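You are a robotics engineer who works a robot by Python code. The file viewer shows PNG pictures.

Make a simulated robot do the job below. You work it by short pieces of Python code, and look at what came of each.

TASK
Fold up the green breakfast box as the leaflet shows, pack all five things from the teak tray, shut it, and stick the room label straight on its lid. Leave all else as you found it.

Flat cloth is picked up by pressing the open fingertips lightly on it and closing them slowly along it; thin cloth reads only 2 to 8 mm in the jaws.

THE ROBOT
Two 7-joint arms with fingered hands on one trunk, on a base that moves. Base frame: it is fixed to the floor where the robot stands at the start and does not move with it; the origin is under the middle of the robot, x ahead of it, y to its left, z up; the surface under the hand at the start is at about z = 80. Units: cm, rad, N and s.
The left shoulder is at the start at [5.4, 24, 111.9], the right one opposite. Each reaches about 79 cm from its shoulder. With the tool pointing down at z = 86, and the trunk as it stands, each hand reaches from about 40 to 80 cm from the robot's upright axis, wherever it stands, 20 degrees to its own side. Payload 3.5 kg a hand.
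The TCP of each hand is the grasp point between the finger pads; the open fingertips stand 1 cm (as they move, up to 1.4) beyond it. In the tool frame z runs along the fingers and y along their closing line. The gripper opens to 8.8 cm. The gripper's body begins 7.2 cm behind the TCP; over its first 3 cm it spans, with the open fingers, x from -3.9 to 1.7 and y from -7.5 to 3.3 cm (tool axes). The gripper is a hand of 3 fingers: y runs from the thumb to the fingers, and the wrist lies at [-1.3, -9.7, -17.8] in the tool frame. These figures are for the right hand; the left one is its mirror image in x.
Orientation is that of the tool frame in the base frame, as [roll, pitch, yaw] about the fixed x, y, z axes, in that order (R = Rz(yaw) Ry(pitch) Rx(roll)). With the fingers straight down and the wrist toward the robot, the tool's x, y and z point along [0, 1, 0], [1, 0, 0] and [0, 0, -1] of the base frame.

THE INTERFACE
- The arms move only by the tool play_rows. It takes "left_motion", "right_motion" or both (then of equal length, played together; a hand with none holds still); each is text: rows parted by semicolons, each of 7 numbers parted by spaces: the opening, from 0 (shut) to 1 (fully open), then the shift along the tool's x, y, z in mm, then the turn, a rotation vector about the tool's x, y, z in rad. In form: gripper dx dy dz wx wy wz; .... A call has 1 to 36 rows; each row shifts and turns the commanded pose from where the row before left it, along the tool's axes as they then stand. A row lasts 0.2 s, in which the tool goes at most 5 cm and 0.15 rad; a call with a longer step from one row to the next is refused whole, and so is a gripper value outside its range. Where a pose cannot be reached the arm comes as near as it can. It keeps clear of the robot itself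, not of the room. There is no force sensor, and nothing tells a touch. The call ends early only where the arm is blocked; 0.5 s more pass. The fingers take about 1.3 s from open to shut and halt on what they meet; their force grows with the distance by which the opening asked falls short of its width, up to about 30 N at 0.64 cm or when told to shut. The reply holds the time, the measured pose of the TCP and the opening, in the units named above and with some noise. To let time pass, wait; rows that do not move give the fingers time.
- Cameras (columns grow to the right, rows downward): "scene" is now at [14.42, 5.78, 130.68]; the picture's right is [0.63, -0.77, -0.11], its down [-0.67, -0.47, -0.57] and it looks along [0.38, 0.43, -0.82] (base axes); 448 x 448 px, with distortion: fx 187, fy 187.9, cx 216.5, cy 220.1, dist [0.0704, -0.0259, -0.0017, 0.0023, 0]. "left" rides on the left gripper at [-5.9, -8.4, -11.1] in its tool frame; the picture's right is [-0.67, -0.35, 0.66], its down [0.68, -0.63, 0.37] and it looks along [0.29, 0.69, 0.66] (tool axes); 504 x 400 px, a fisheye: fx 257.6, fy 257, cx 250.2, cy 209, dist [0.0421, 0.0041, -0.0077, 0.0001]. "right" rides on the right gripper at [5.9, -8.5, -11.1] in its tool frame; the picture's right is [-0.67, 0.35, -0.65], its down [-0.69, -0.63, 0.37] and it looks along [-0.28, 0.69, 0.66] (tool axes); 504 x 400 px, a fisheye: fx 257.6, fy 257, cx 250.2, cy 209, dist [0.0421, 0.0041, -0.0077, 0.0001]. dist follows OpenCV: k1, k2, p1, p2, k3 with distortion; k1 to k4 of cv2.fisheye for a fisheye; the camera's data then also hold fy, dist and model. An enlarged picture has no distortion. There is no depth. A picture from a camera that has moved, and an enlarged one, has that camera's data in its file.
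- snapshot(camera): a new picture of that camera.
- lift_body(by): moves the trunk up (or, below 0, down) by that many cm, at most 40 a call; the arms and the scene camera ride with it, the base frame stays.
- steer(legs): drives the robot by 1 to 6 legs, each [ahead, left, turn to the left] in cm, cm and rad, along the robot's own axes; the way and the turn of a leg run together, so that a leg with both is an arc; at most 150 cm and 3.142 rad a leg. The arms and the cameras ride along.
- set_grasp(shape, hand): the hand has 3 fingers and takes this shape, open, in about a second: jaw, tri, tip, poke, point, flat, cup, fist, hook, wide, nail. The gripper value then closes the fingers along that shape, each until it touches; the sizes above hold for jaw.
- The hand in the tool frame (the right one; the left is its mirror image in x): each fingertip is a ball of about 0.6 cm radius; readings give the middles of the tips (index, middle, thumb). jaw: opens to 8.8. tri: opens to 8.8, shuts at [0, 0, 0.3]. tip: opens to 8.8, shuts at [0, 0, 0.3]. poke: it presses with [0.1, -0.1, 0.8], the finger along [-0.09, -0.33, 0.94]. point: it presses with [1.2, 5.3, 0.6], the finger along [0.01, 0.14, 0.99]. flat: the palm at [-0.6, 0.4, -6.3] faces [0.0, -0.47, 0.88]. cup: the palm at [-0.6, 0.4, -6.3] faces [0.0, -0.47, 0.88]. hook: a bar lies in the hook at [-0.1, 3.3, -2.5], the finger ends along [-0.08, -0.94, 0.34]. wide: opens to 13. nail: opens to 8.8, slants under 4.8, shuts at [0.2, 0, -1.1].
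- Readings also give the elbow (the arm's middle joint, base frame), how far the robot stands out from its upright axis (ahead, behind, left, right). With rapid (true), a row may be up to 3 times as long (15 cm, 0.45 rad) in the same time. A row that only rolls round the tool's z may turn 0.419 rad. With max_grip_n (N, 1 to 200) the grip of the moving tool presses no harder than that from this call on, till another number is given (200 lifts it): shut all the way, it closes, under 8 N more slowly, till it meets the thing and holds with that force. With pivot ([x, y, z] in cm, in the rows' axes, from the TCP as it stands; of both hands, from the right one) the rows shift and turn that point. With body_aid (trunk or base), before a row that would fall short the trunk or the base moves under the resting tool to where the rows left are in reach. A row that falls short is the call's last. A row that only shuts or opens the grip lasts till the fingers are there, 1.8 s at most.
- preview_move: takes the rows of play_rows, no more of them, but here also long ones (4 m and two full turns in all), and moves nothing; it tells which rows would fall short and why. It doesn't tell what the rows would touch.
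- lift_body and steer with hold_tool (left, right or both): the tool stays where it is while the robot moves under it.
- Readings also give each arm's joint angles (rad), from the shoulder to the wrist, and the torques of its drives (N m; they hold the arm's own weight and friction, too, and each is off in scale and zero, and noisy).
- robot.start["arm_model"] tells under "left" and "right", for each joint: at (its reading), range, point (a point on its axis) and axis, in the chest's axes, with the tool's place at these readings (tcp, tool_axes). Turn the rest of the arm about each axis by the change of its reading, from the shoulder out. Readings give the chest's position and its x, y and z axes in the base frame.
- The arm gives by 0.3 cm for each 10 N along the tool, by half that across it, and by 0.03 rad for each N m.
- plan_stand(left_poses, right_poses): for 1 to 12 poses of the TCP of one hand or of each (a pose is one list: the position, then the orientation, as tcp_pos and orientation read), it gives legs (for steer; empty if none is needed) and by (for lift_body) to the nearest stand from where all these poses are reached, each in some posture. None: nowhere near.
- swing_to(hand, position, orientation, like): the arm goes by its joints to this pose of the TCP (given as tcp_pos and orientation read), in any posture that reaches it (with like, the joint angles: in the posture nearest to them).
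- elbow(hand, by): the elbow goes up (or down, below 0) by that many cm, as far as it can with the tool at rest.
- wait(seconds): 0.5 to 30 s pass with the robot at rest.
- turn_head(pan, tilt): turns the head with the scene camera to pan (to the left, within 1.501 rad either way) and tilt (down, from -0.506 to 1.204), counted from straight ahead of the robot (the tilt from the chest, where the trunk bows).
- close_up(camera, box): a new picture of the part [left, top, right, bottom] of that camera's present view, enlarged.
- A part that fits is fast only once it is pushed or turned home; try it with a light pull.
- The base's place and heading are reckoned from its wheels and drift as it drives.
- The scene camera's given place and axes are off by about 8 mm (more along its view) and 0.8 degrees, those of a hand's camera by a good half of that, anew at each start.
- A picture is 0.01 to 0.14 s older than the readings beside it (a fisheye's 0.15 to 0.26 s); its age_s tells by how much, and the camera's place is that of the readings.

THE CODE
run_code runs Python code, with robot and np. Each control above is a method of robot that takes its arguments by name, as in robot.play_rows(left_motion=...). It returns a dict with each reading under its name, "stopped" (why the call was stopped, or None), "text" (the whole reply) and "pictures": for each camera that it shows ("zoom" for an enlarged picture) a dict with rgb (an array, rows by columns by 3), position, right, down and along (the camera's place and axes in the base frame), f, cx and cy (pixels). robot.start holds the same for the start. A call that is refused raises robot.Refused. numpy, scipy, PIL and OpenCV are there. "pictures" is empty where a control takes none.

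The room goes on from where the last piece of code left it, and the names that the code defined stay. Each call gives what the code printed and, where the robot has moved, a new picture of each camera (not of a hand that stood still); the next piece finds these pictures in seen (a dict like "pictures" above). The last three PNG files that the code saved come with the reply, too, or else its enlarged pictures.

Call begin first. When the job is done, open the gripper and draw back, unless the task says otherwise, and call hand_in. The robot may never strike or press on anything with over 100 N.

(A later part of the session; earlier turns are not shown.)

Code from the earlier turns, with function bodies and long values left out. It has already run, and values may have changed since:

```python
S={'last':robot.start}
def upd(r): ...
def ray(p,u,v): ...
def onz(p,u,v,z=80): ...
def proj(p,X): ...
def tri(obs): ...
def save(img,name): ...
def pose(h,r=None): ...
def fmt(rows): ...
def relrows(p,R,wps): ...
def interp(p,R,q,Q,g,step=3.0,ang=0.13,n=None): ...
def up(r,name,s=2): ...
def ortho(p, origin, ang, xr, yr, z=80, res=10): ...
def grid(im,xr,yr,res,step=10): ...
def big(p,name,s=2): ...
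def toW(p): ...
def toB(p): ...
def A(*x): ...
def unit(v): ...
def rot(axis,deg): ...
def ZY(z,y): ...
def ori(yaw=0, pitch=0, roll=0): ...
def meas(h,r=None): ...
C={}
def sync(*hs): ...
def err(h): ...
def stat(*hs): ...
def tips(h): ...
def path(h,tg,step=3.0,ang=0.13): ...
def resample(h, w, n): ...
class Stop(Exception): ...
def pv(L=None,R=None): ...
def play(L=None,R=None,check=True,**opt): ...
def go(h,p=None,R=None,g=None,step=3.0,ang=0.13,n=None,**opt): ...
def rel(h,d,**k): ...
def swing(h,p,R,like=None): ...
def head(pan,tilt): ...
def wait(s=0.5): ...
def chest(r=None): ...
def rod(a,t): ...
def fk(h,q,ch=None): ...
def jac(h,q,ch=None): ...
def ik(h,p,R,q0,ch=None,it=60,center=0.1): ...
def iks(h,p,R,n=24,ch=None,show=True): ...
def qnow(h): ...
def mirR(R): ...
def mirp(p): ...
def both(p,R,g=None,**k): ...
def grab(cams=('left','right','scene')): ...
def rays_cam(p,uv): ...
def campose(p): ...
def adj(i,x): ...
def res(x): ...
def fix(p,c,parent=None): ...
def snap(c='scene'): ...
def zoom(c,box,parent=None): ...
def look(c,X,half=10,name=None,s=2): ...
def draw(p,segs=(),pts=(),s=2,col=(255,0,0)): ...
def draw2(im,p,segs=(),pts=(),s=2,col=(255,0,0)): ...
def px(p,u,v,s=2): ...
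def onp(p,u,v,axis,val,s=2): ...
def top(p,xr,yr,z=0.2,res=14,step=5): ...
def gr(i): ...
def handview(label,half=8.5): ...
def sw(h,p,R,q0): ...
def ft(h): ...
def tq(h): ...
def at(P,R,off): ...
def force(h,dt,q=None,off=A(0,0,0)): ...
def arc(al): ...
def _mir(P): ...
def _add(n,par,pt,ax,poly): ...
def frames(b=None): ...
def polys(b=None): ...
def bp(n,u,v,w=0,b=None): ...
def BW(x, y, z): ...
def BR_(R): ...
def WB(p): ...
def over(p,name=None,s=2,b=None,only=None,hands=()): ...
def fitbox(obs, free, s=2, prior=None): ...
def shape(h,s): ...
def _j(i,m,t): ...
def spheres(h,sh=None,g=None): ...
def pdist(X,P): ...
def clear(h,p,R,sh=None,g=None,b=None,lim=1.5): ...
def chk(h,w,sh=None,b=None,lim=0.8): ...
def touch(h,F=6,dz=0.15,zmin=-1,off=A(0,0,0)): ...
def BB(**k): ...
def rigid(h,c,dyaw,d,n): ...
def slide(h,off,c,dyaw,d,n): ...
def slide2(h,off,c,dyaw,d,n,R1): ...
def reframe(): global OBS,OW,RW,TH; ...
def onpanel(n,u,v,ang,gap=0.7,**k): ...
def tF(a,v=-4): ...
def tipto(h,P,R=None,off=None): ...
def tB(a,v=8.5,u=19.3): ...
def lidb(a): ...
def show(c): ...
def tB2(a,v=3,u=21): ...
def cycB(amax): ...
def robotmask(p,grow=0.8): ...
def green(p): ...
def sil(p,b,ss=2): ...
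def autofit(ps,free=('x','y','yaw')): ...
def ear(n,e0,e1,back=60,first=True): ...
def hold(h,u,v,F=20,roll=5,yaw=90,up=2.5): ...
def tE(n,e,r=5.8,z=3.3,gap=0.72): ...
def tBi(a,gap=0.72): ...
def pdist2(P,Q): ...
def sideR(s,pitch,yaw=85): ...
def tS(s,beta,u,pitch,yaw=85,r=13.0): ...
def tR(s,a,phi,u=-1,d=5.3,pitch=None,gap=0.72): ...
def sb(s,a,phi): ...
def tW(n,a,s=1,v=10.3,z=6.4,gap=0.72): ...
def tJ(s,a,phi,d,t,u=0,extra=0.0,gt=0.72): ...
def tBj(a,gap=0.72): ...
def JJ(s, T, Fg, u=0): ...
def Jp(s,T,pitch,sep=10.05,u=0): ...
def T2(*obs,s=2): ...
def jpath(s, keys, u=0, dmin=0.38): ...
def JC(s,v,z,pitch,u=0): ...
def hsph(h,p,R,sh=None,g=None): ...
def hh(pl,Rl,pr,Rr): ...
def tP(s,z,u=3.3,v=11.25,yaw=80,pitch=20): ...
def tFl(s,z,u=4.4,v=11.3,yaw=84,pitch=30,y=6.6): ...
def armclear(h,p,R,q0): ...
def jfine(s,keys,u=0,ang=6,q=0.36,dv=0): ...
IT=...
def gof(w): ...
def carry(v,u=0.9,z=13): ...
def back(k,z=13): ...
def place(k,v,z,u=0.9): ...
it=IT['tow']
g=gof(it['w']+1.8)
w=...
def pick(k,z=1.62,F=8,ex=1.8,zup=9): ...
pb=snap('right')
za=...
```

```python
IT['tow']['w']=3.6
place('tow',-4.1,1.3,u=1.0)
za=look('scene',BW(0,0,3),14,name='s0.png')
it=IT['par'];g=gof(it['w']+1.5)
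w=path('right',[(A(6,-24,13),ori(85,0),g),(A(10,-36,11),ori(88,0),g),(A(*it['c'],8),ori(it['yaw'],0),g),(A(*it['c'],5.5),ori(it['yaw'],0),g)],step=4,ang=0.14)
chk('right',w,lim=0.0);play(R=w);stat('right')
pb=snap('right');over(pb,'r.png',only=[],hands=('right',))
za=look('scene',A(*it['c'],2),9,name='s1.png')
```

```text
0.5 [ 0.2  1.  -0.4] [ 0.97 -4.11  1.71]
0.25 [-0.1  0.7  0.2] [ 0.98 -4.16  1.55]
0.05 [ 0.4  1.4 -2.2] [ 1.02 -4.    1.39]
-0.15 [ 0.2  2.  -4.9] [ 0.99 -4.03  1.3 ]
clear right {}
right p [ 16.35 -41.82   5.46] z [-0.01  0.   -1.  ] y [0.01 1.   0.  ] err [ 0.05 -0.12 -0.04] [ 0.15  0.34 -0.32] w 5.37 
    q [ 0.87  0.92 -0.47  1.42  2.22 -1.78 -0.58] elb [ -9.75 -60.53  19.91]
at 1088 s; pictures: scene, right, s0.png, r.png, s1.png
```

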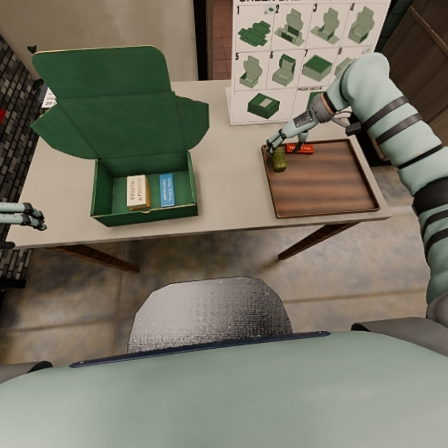

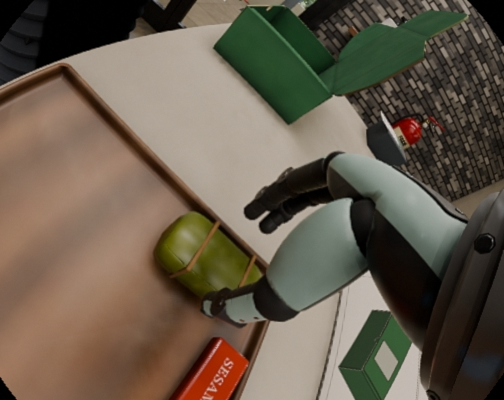

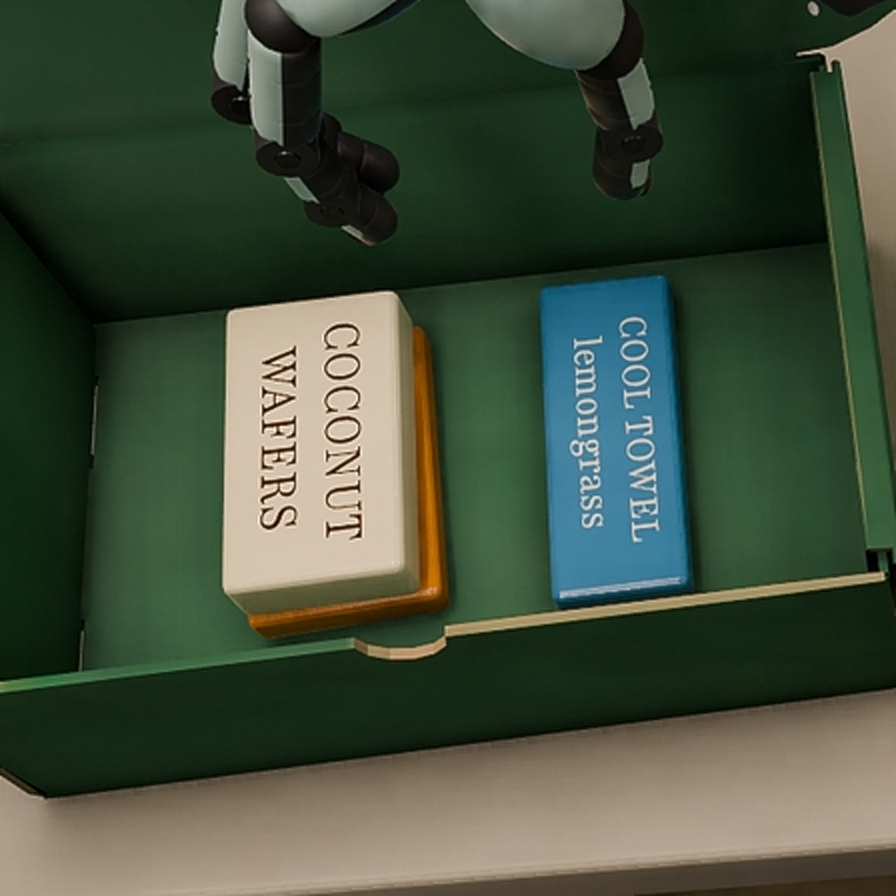

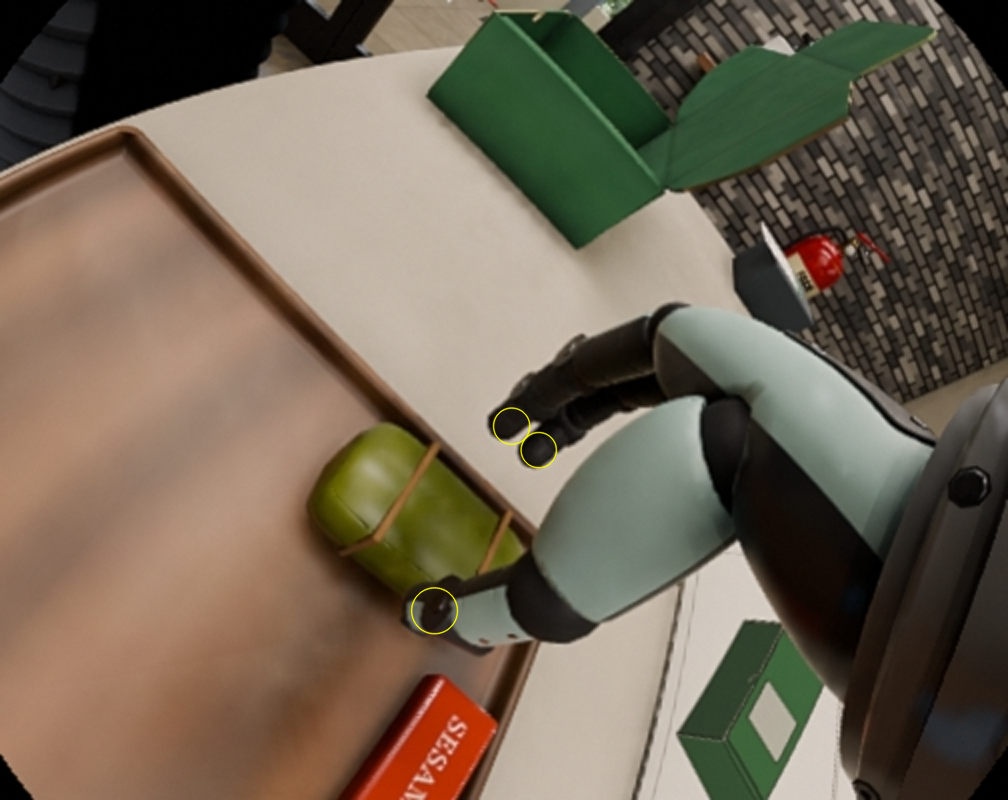

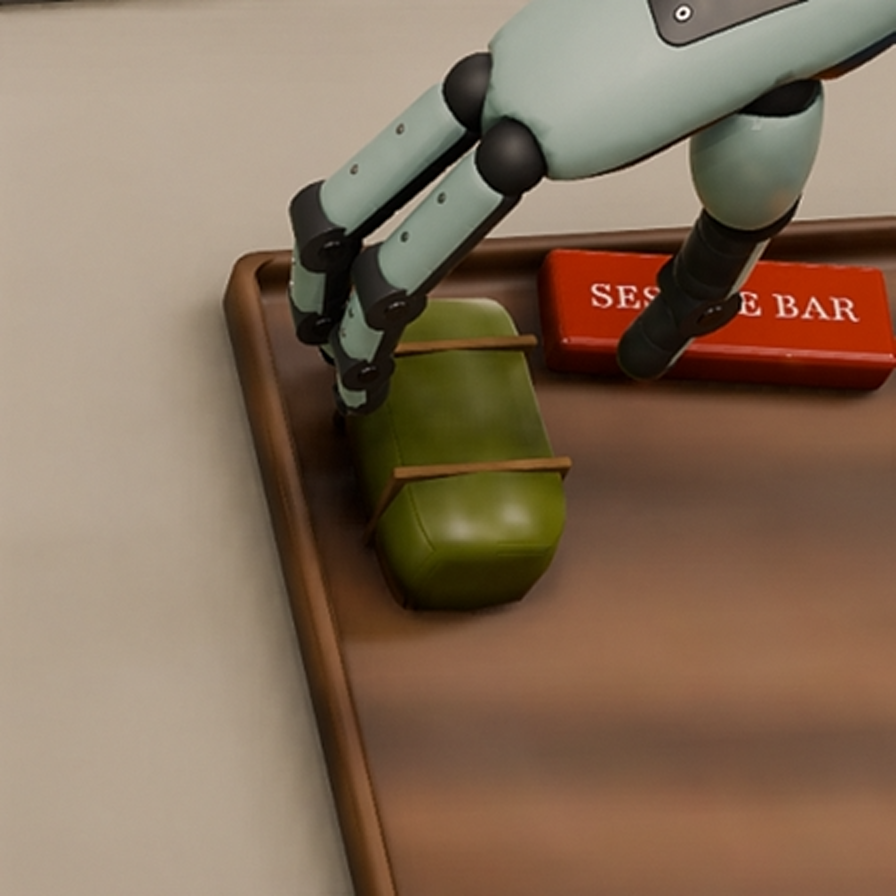

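```python
pick('par',z=2.5,ex=1.2,zup=9)
pb=snap('right');big(pb,'r0.png')
if S['last']['right_gripper_width']>3:
    carry(-4.1,u=1.0,z=13.5);stat('right')
    za=look('scene',BW(0,0,5),15,name='s1.png')
```

```text
tips [[ 15.76 -38.6    2.14]
 [ 17.07 -38.54   2.2 ]
 [ 16.14 -45.11   2.29]] [-0.1  1.2 -0.3]
width 3.31
width 3.3 [[ 0.52  2.15  0.43]
 [-0.87  2.21  0.29]
 [-0.01 -2.44  0.19]]
clear right {}
right p [ 9.23 -6.61 12.37] z [-0.   -0.01 -1.  ] y [-0.05  1.   -0.01] err [ 0.01  0.02 -0.13] [-0.5   0.09 -0.23] w 3.26 
    q [ 1.3   0.34 -0.83  1.55  1.81 -1.58  0.12] elb [ -0.19 -40.98  21.47]
at 1098 s; pictures: scene, right, r0.png, s1.png
```

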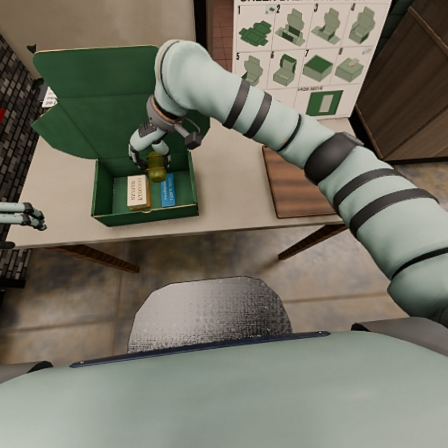

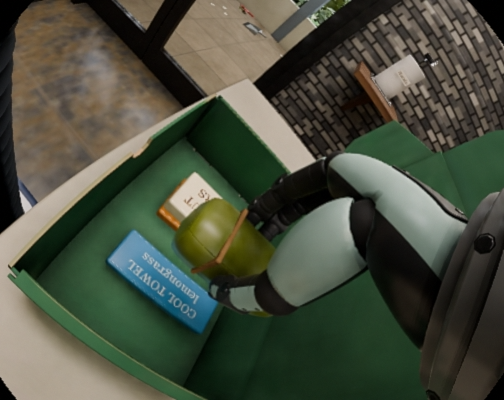

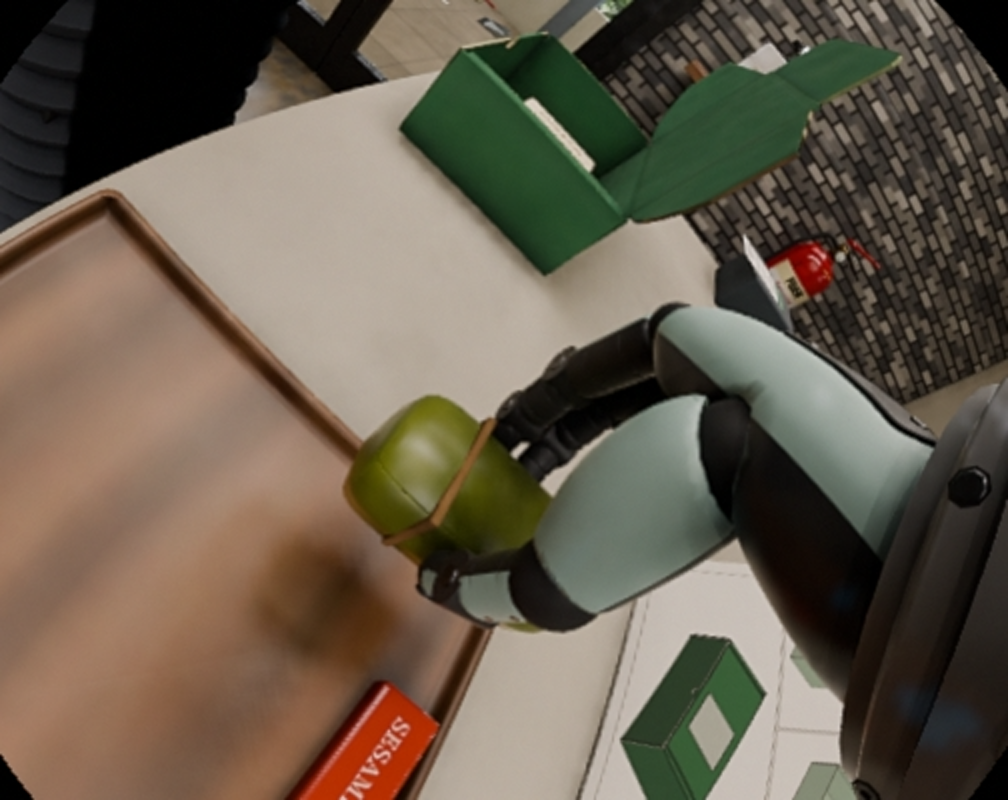

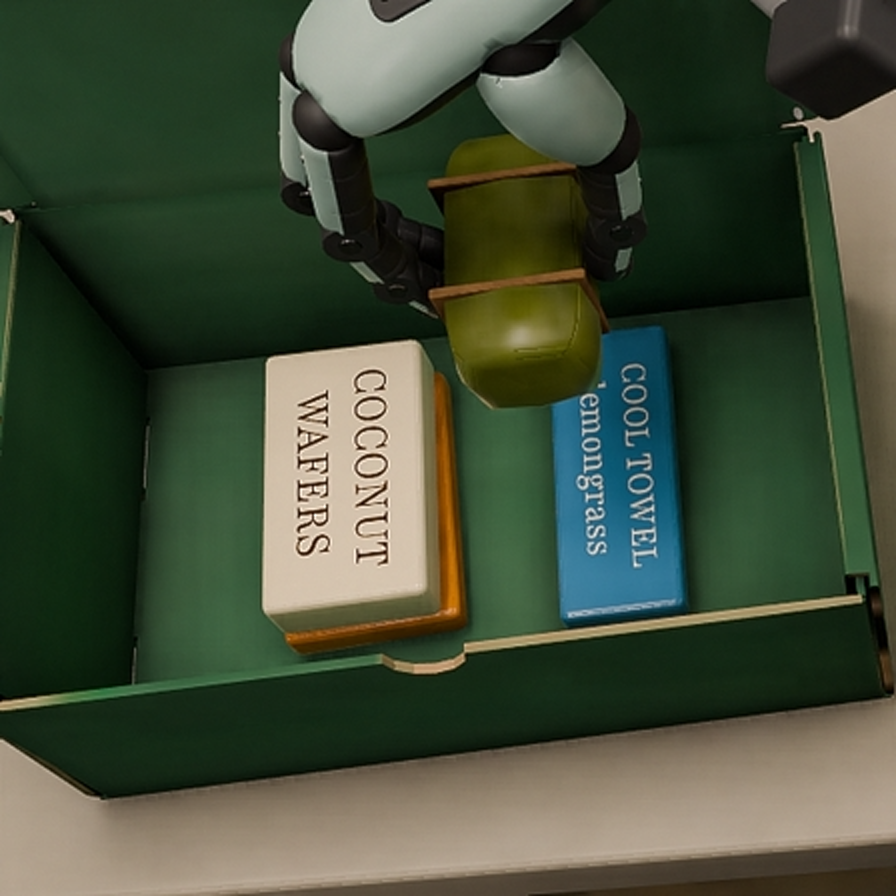

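```python
IT['par']['w']=3.8
place('par',-4.15,3.35,u=0.9)
za=look('scene',BW(0,0,3),14,name='s0.png')
it=IT['ses'];g=gof(it['w']+1.2)
w=path('right',[(A(6,-24,13),ori(80,0),g),(A(12,-40,11),ori(35,0),g),(A(19.5,-51,7),ori(it['yaw'],0),g),(A(19.9,-51,4.2),ori(it['yaw'],0),g)],step=4,ang=0.14)
chk('right',w,lim=-0.5);play(R=w);stat('right')
pb=snap('right');over(pb,'r.png',only=[],hands=('right',))
za=look('right',A(21,-50,1),5,name='r1.png')
zb=look('scene',A(20,-50,1),7)
```

```text
0.5 [ 0.3  1.  -0.7] [ 0.89 -4.29  3.82]
0.25 [ 0.1  1.5 -2.7] [ 0.87 -4.21  3.53]
0.05 [ 0.8  1.7 -4.1] [ 0.87 -4.25  3.34]
clear right {'tray:idx': (-0.6, 17), 'tray:mid': (-0.5, 17)}
right p [ 19.93 -51.37   4.19] z [-0. -0. -1.] y [ 0.98 -0.18 -0.  ] err [ 0.03 -0.37 -0.01] [-0.15  0.12 -0.1 ] w 4.25 
    q [ 0.68  1.08 -0.48  1.77  1.13 -1.46  1.26] elb [-15.13 -64.4   20.  ]
at 1110 s; pictures: scene, right, s0.png, r.png, r1.png
```

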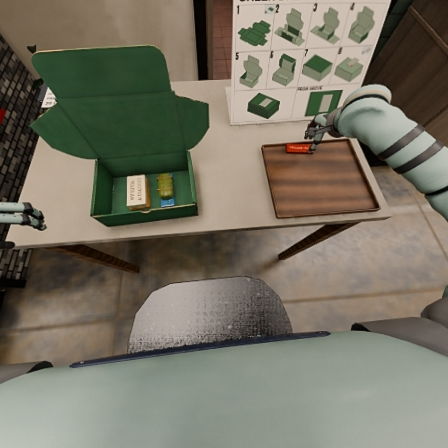

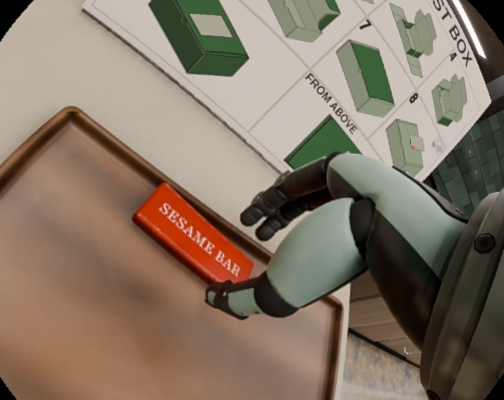

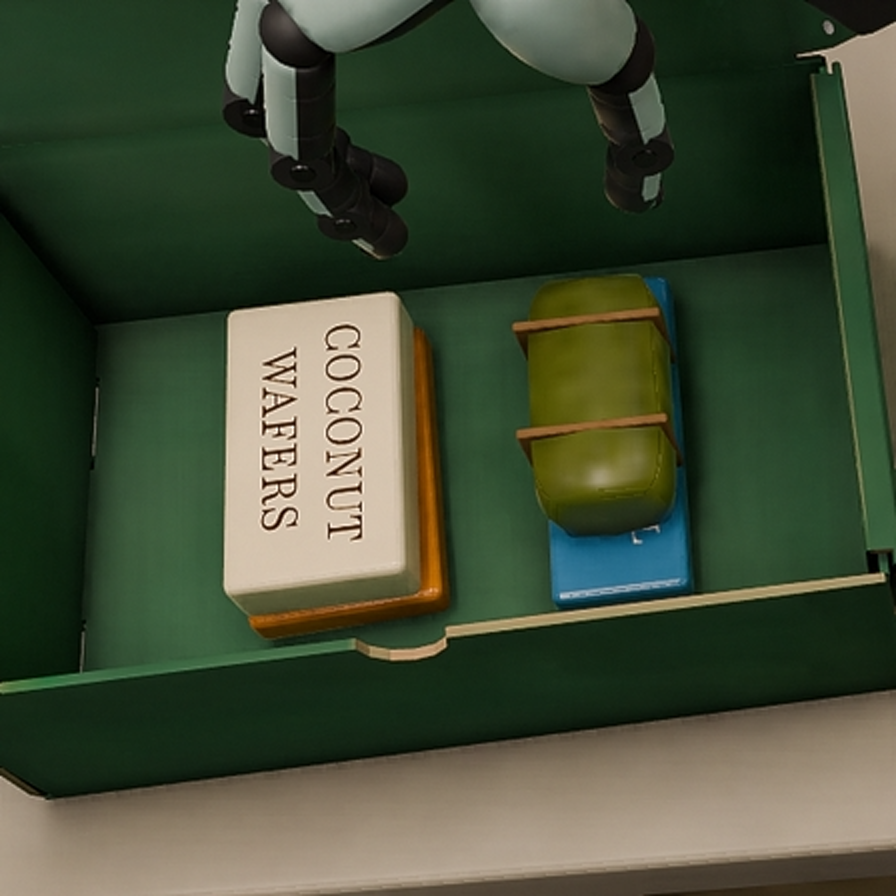

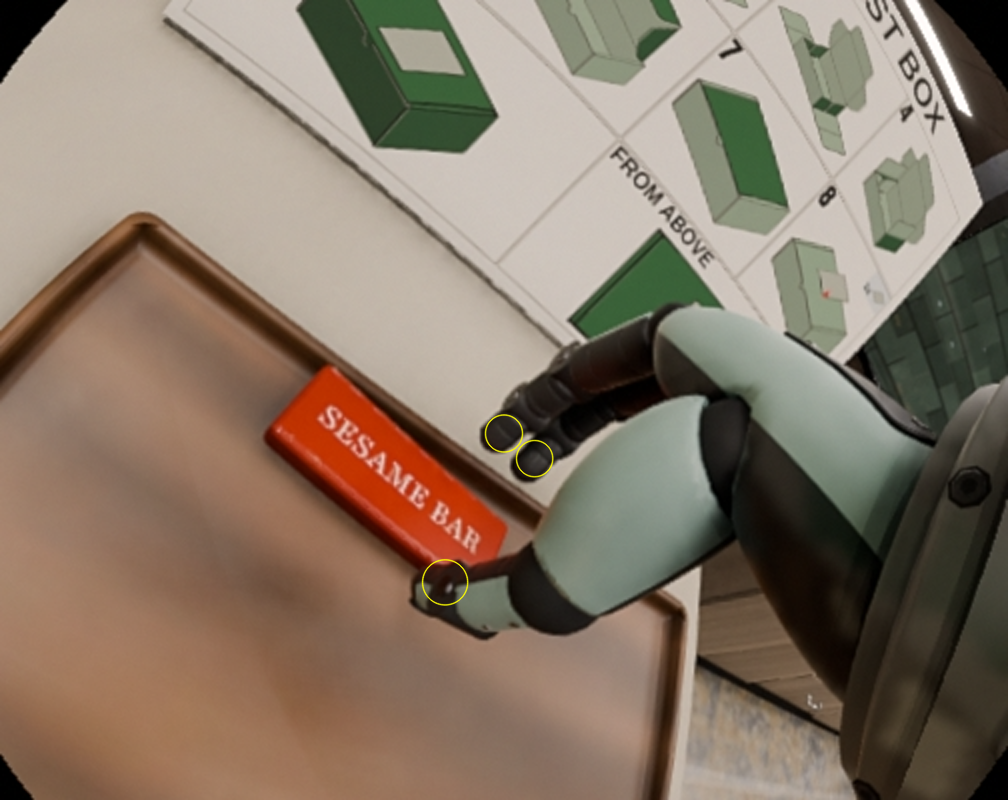

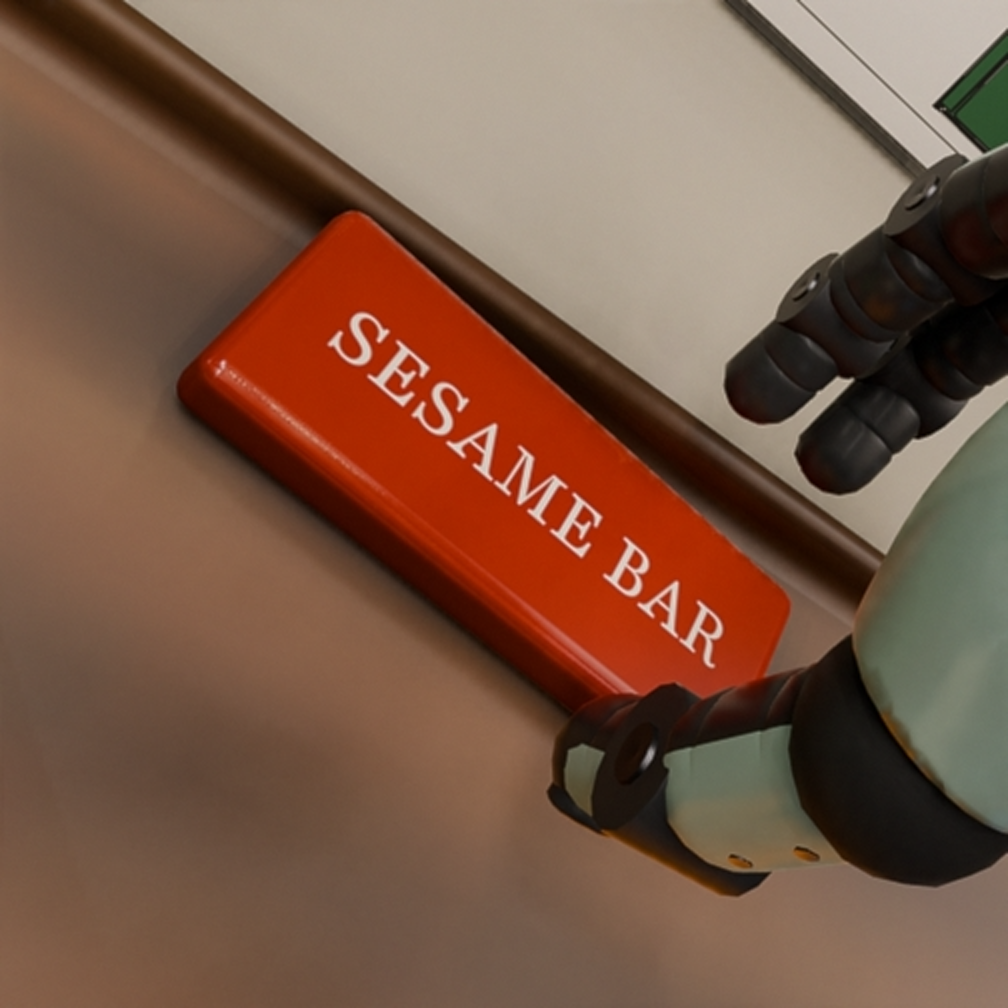

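```python
for a in [(356,208),(792,598),(205,362)]: print('bar',np.round(onp(za,*a,'z',1.75),2))
for a in [(130,0),(560,320),(880,555)]: print('rim outer',np.round(onp(za,*a,'z',1.4),2))
for a in [(0,35),(320,232),(790,565),(855,610)]: print('rim foot',np.round(onp(za,*a,'z',0.55),2))
for a in [(60,0),(330,185),(690,455),(850,565)]: print('rim top inner',np.round(onp(za,*a,'z',1.35),2))
print(tips('right').round(2))
big(zb,'s1.png')
```

```text
bar [ 22.37 -45.85   1.75]
bar [ 21.09 -54.02   1.75]
bar [ 19.45 -45.39   1.75]
rim outer [ 23.25 -42.37   1.4 ]
rim outer [ 23.07 -49.07   1.4 ]
rim outer [ 22.95 -55.84   1.4 ]
rim foot [ 22.34 -41.53   0.55]
rim foot [ 22.58 -45.77   0.55]
rim foot [ 22.36 -54.71   0.55]
rim foot [ 22.34 -56.26   0.55]
rim top inner [ 22.68 -41.84   1.35]
rim top inner [ 22.73 -45.47   1.35]
rim top inner [ 22.46 -51.83   1.35]
rim top inner [ 22.47 -55.3    1.35]
[[ 22.69 -51.42   3.76]
 [ 22.46 -52.73   3.95]
 [ 17.17 -50.86   3.9 ]]
at 1110 s; pictures: s1.png
```

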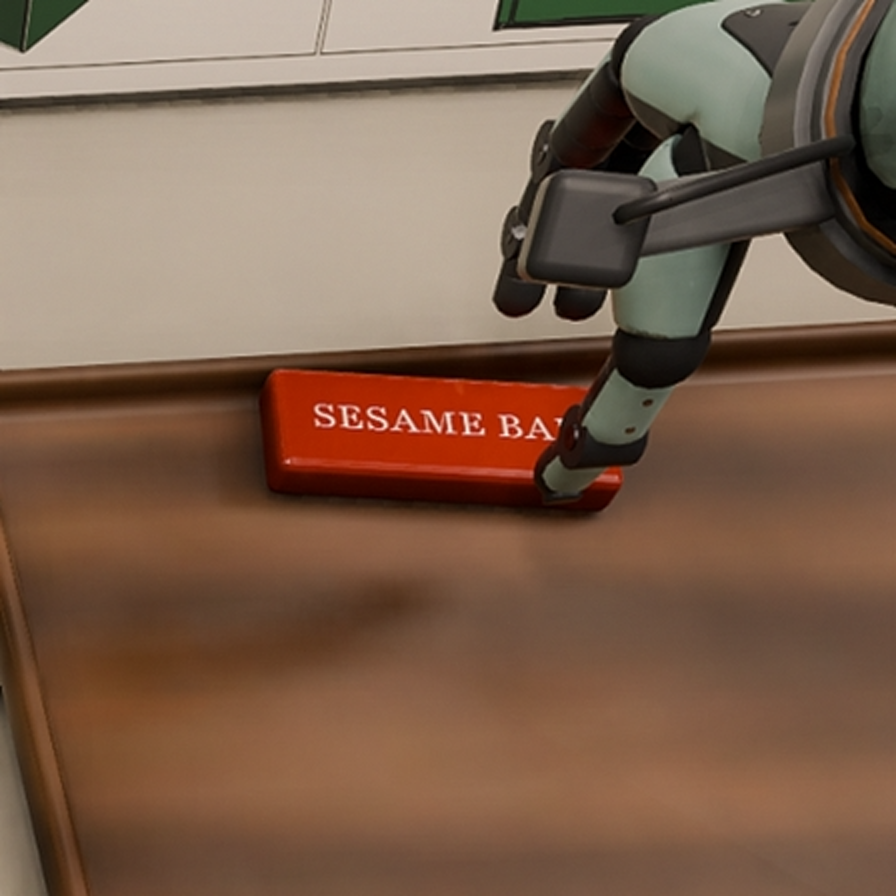

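```python
cs=A(20.25,-49.72,0)-A(0.98,-0.18,0)*0.25
Rw=ori(80,0)
play(R=path('right',[(A(19,-50.5,7),C['right'][1],0.5),(cs+A(0,0,7),Rw,0.5)],step=3,ang=0.14))
shape('right','wide');go('right',g=0.8,n=2,check=False);wait(0.8);print(ft('right'),S['last']['right_gripper_width'])
go('right',cs+A(0,0,3.2));wait(0.5);print(tips('right').round(2));stat('right')
pb=snap('right');over(pb,'r.png',only=[],hands=('right',))
zb=look('scene',A(20,-50,1),8,name='s1.png')
```

```text
[[ 0.56  5.79 -0.23]
 [-0.91  5.88 -0.11]
 [ 0.07 -5.79 -0.29]] 10.36
[[ 20.11 -43.86   3.51]
 [ 21.57 -44.03   3.39]
 [ 18.58 -55.35   3.59]]
right p [ 19.65 -49.66   3.29] z [-0. -0. -1.] y [ 0.17  0.98 -0.  ] err [-0.35  0.01  0.09] [-0.08  0.07 -0.  ] w 10.36 
    q [ 0.89  0.92 -0.42  1.12  2.2  -1.76 -0.73] elb [ -9.45 -60.99  20.34]
at 1118 s; pictures: scene, right, r.png, s1.png
```

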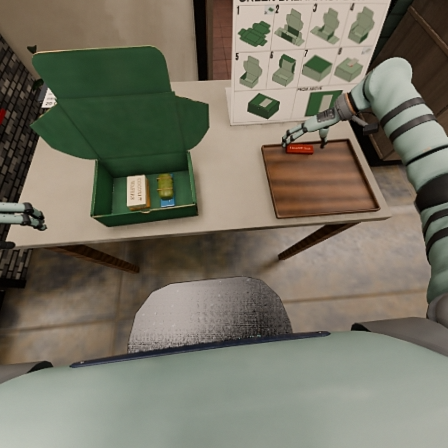

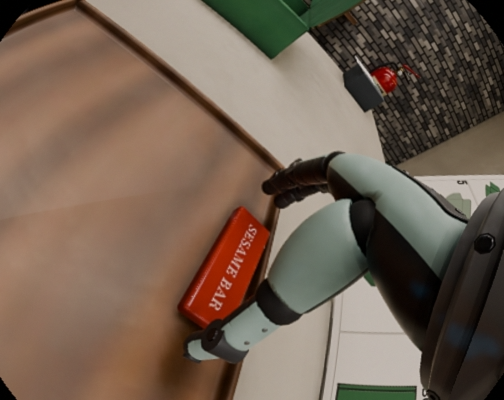

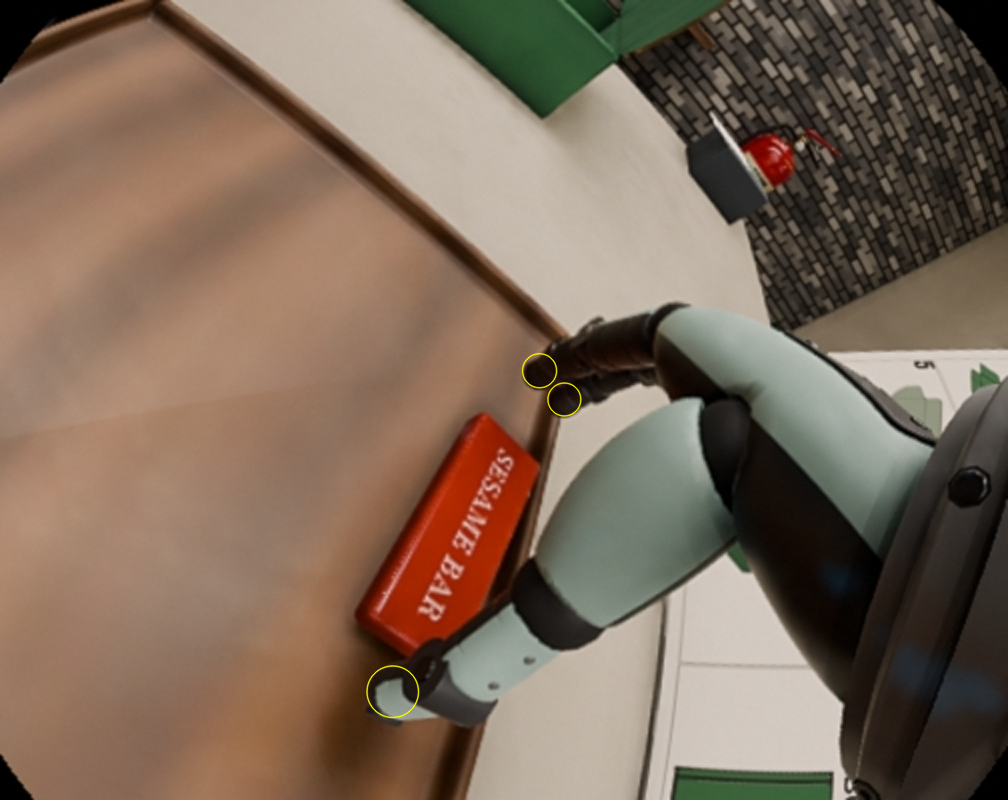

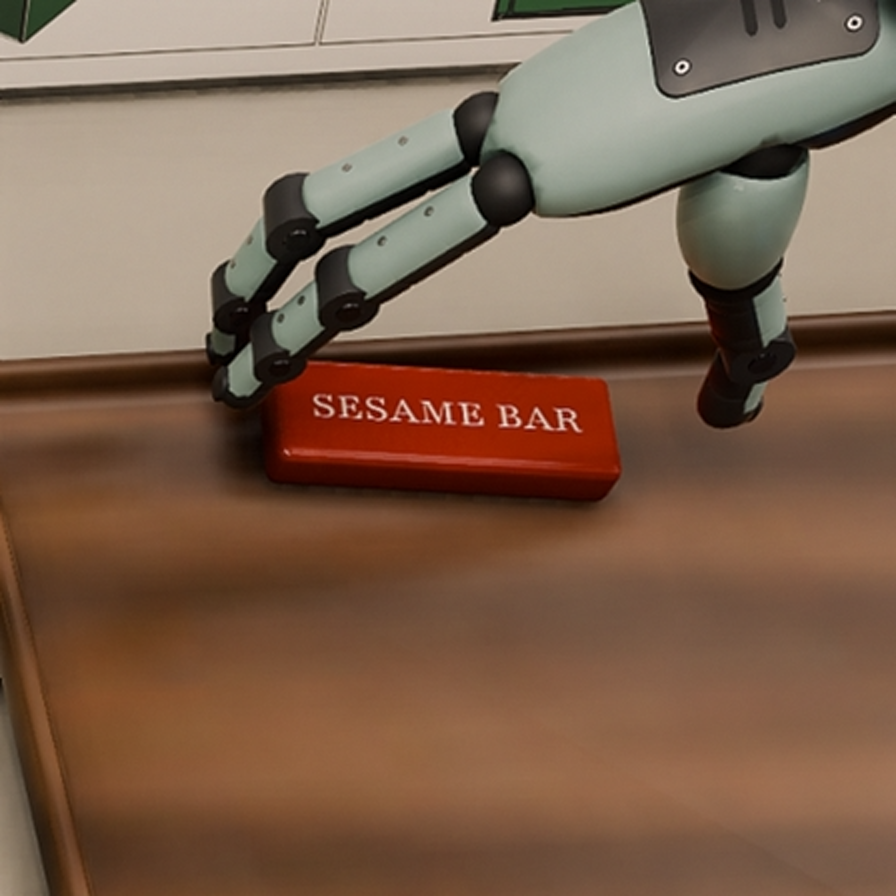

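```python
go('right',cs+A(0.2,0,1.5),n=4,check=False);print(tips('right').round(2))
go('right',g=0.0,n=1,check=False,max_grip_n=7);wait(0.6);print(S['last']['right_gripper_width'],tips('right').round(2))
rel('right',(-0.3,0,1.2),n=3,check=False)
go('right',A(13,-49,2.8),ori(105,0),n=8)
print(S['last']['right_gripper_width'])
t=tq('right')
for z in [2.0,1.7,1.5,1.35]:
    go('right',A(13,-49,z),n=1,check=False);f=force('right',tq('right')-t);print(z,f.round(1),tips('right')[:,2].round(2))
    if f[2]<-3.5: break
go('right',g=0.8,n=2,check=False);wait(0.6);rel('right',(0,0,6))
shape('right','jaw')
pb=snap('right');big(pb,'r.png')
zb=look('scene',A(13,-49,1),8,name='s1.png')
```

```text
[[ 20.53 -43.8    1.8 ]
 [ 21.99 -43.96   1.67]
 [ 19.   -55.29   1.86]]
8.11 [[ 20.31 -45.26   1.16]
 [ 21.63 -45.47   1.24]
 [ 19.19 -54.76   1.42]]
7.65
2.0 [-0.  -0.1  0.1] [1.67 1.75 1.78]
1.7 [-0.4 -0.2 -0.2] [1.37 1.45 1.5 ]
1.5 [ 0.6  0.5 -3.3] [1.35 1.43 1.53]
1.35 [ 1.4  1.  -6.7] [1.31 1.39 1.51]
at 1130 s; pictures: scene, right, r.png, s1.png
```

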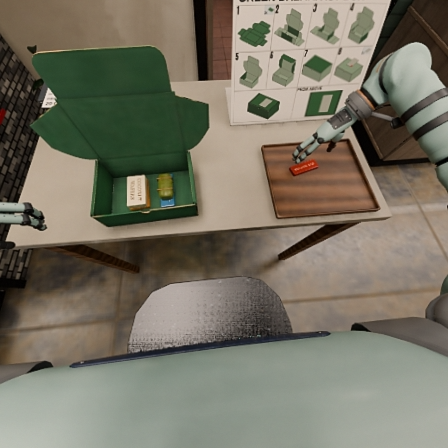

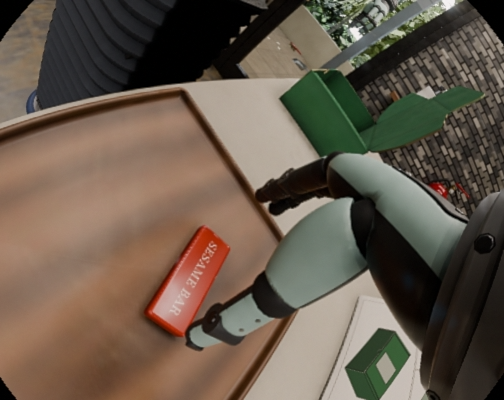

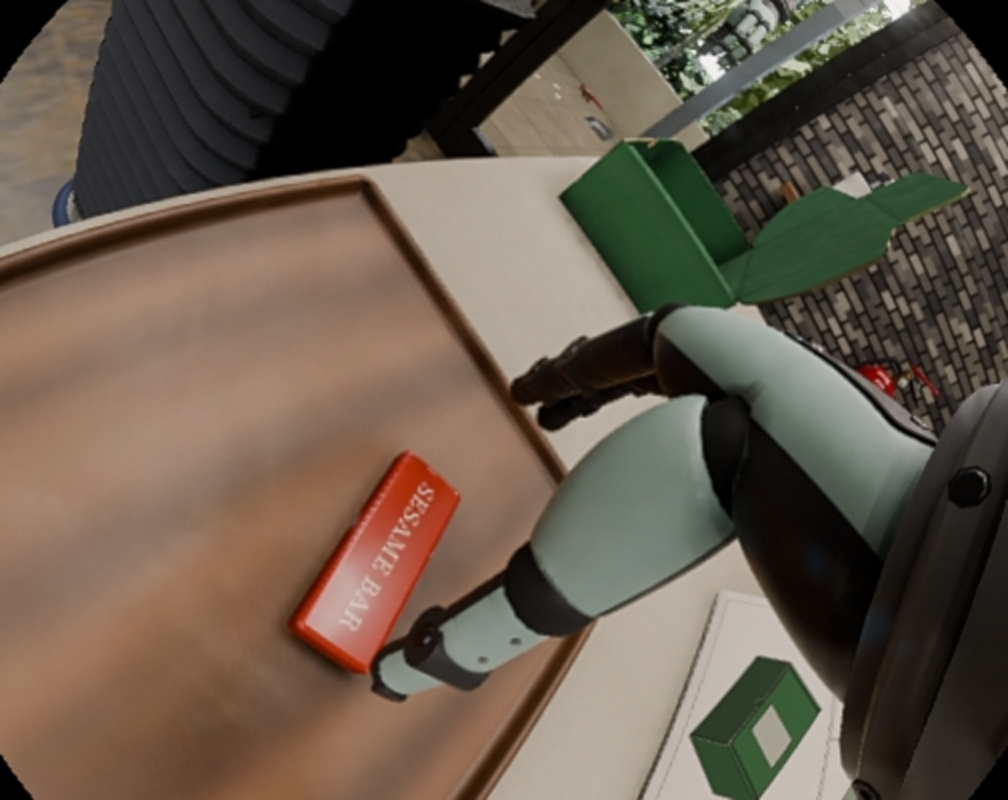

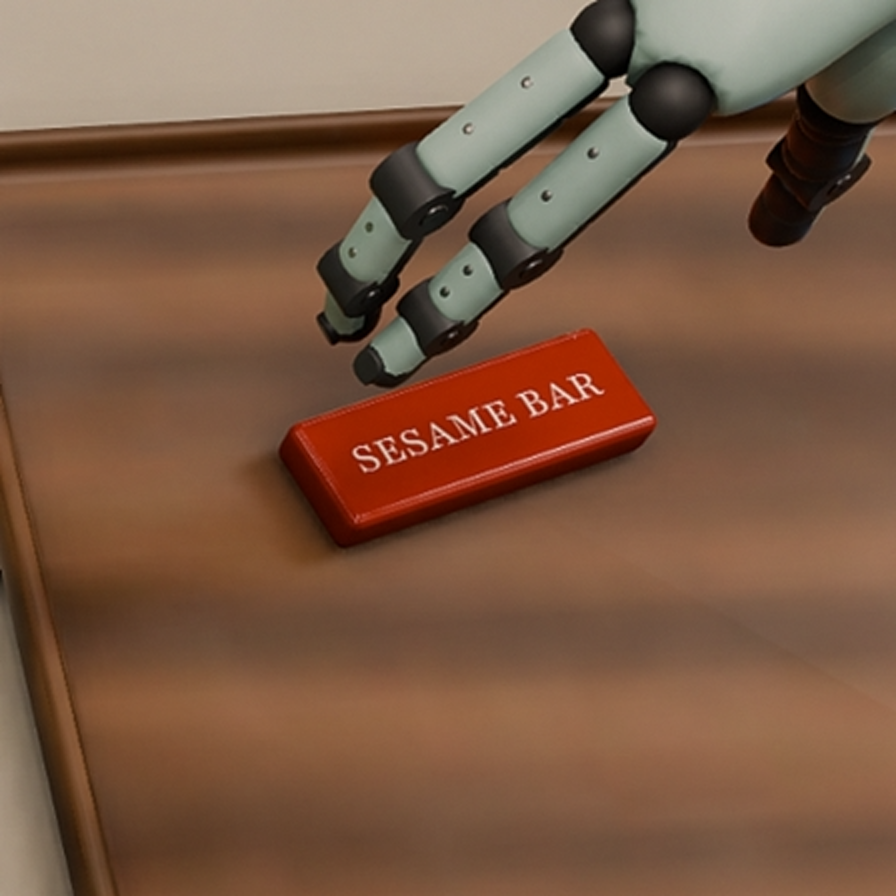

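```python
X=np.array([T2((zb,*a),(pb,*b))[0] for a,b in [((296,424),(459,492)),((590,328),(368,668)),((657,418),(298,620)),((355,525),(410,453))]]);print(X.round(2))
d=(X[1]-X[0]+X[2]-X[3])/2;yaw=np.degrees(np.arctan2(d[1],d[0]))+90;print(X.mean(0),yaw)
IT['ses'].update(c=tuple(X.mean(0)[:2]),yaw=yaw)
it=IT['ses'];go('right',A(*it['c'],7),ori(it['yaw'],0),gof(4.8))
pick('ses',z=1.7,zup=9)
pb=snap('right');big(pb,'r0.png')
if S['last']['right_gripper_width']>2:
    carry(3.8,u=0.9,z=13);stat('right')
    za=look('scene',BW(0,0,5),15,name='s1.png')
```

```text
[[ 13.33 -44.86   1.83]
 [ 15.56 -52.7    1.81]
 [ 12.76 -53.49   1.86]
 [ 10.71 -45.66   1.58]]
[ 13.09 -49.18   1.77] 15.30271972345379
tips [[ 15.82 -47.94   1.41]
 [ 16.18 -49.29   1.4 ]
 [ 10.07 -49.94   1.49]] [-0.7  0.1 -1.6]
width 2.64
width 2.63 [[ 0.5   1.75  0.26]
 [-0.9   1.87  0.35]
 [ 0.01 -2.17  0.38]]
clear right {}
right p [ 8.67  1.41 11.83] z [-0.  0. -1.] y [-0.05  1.    0.  ] err [-0.04  0.15 -0.17] [ 0.03  0.12 -0.11] w 2.63 
    q [ 1.39  0.12 -0.86  1.31  1.71 -1.5   0.08] elb [ -0.69 -34.25  22.91]
at 1144 s; pictures: scene, right, r0.png, s1.png
```

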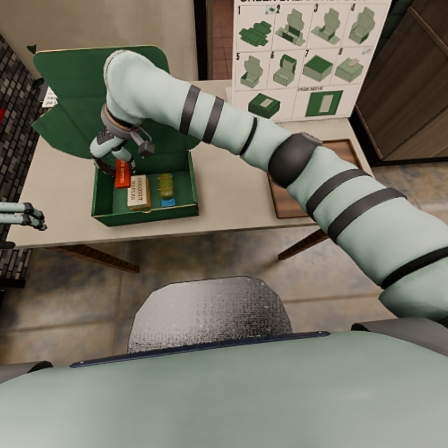

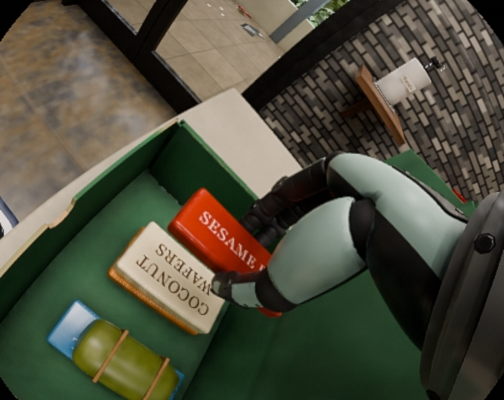

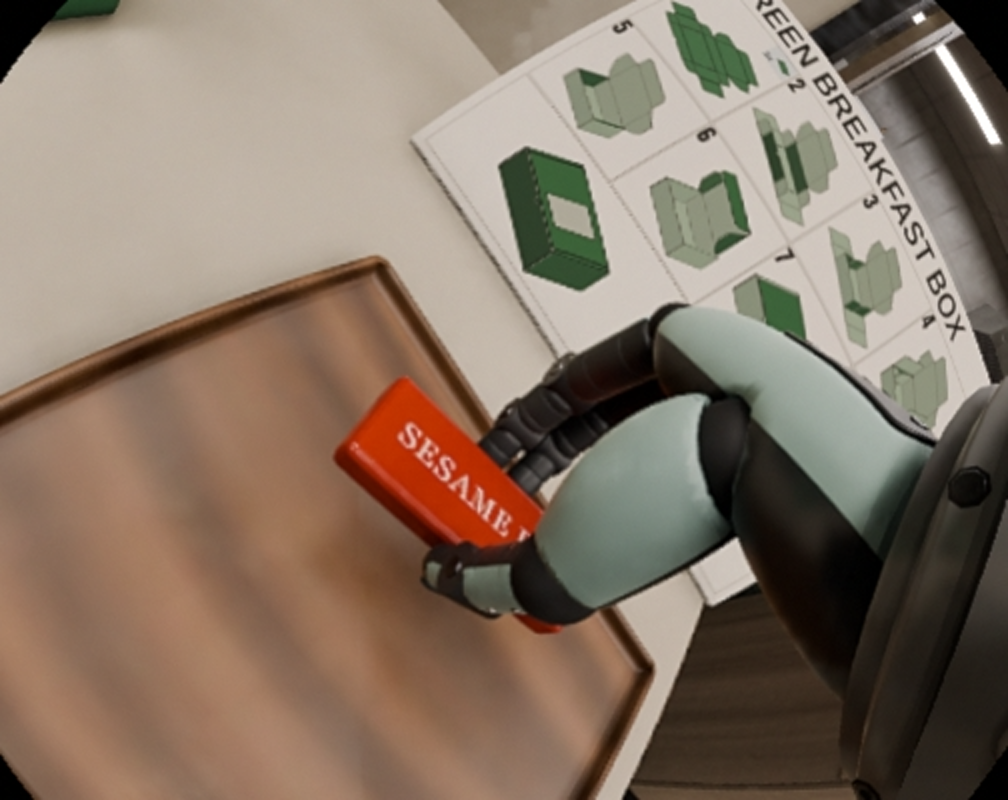

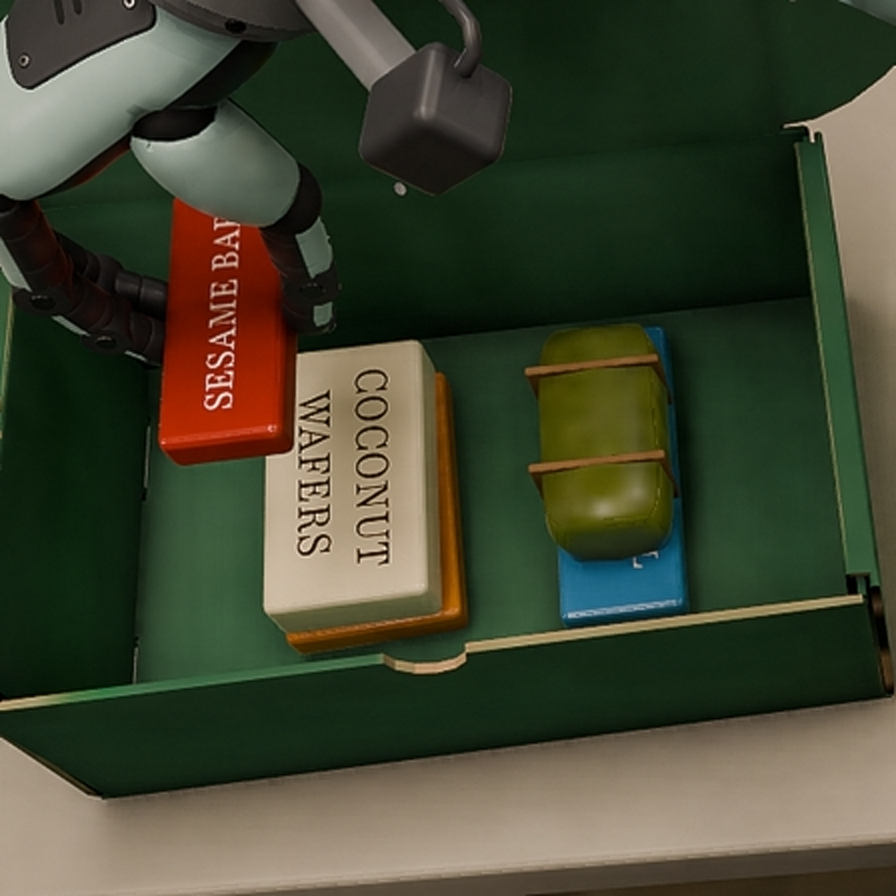

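```python
place('ses',3.8,4.4,u=0.9)
go('right',A(-2,-26,15),ori(75,5),1)
za=look('scene',BW(0,0,3),14,name='s0.png')
pa=snap('scene');pb=snap('right');autofit([pa,pb],('x','y','yaw'));over(pa,'s.png')
zl=look('scene',A(38,-50,14),24,name='leaf.png')
```

```text
0.5 [-0.5 -0.9  0.5] [0.93 3.8  4.95]
0.25 [-0.2 -0.5 -0.1] [1.03 3.75 4.56]
0.05 [-0.8 -1.2  0.5] [0.96 3.79 4.4 ]
-0.15 [-1.5 -2.4 -0.7] [1.12 3.77 4.21]
-0.35 [-0.9 -0.7 -5.5] [1.1  3.79 4.19]
fit {'x': 8.06, 'y': -2.68, 'yaw': 2.63}
at 1159 s; pictures: scene, right, s0.png, s.png, leaf.png
```

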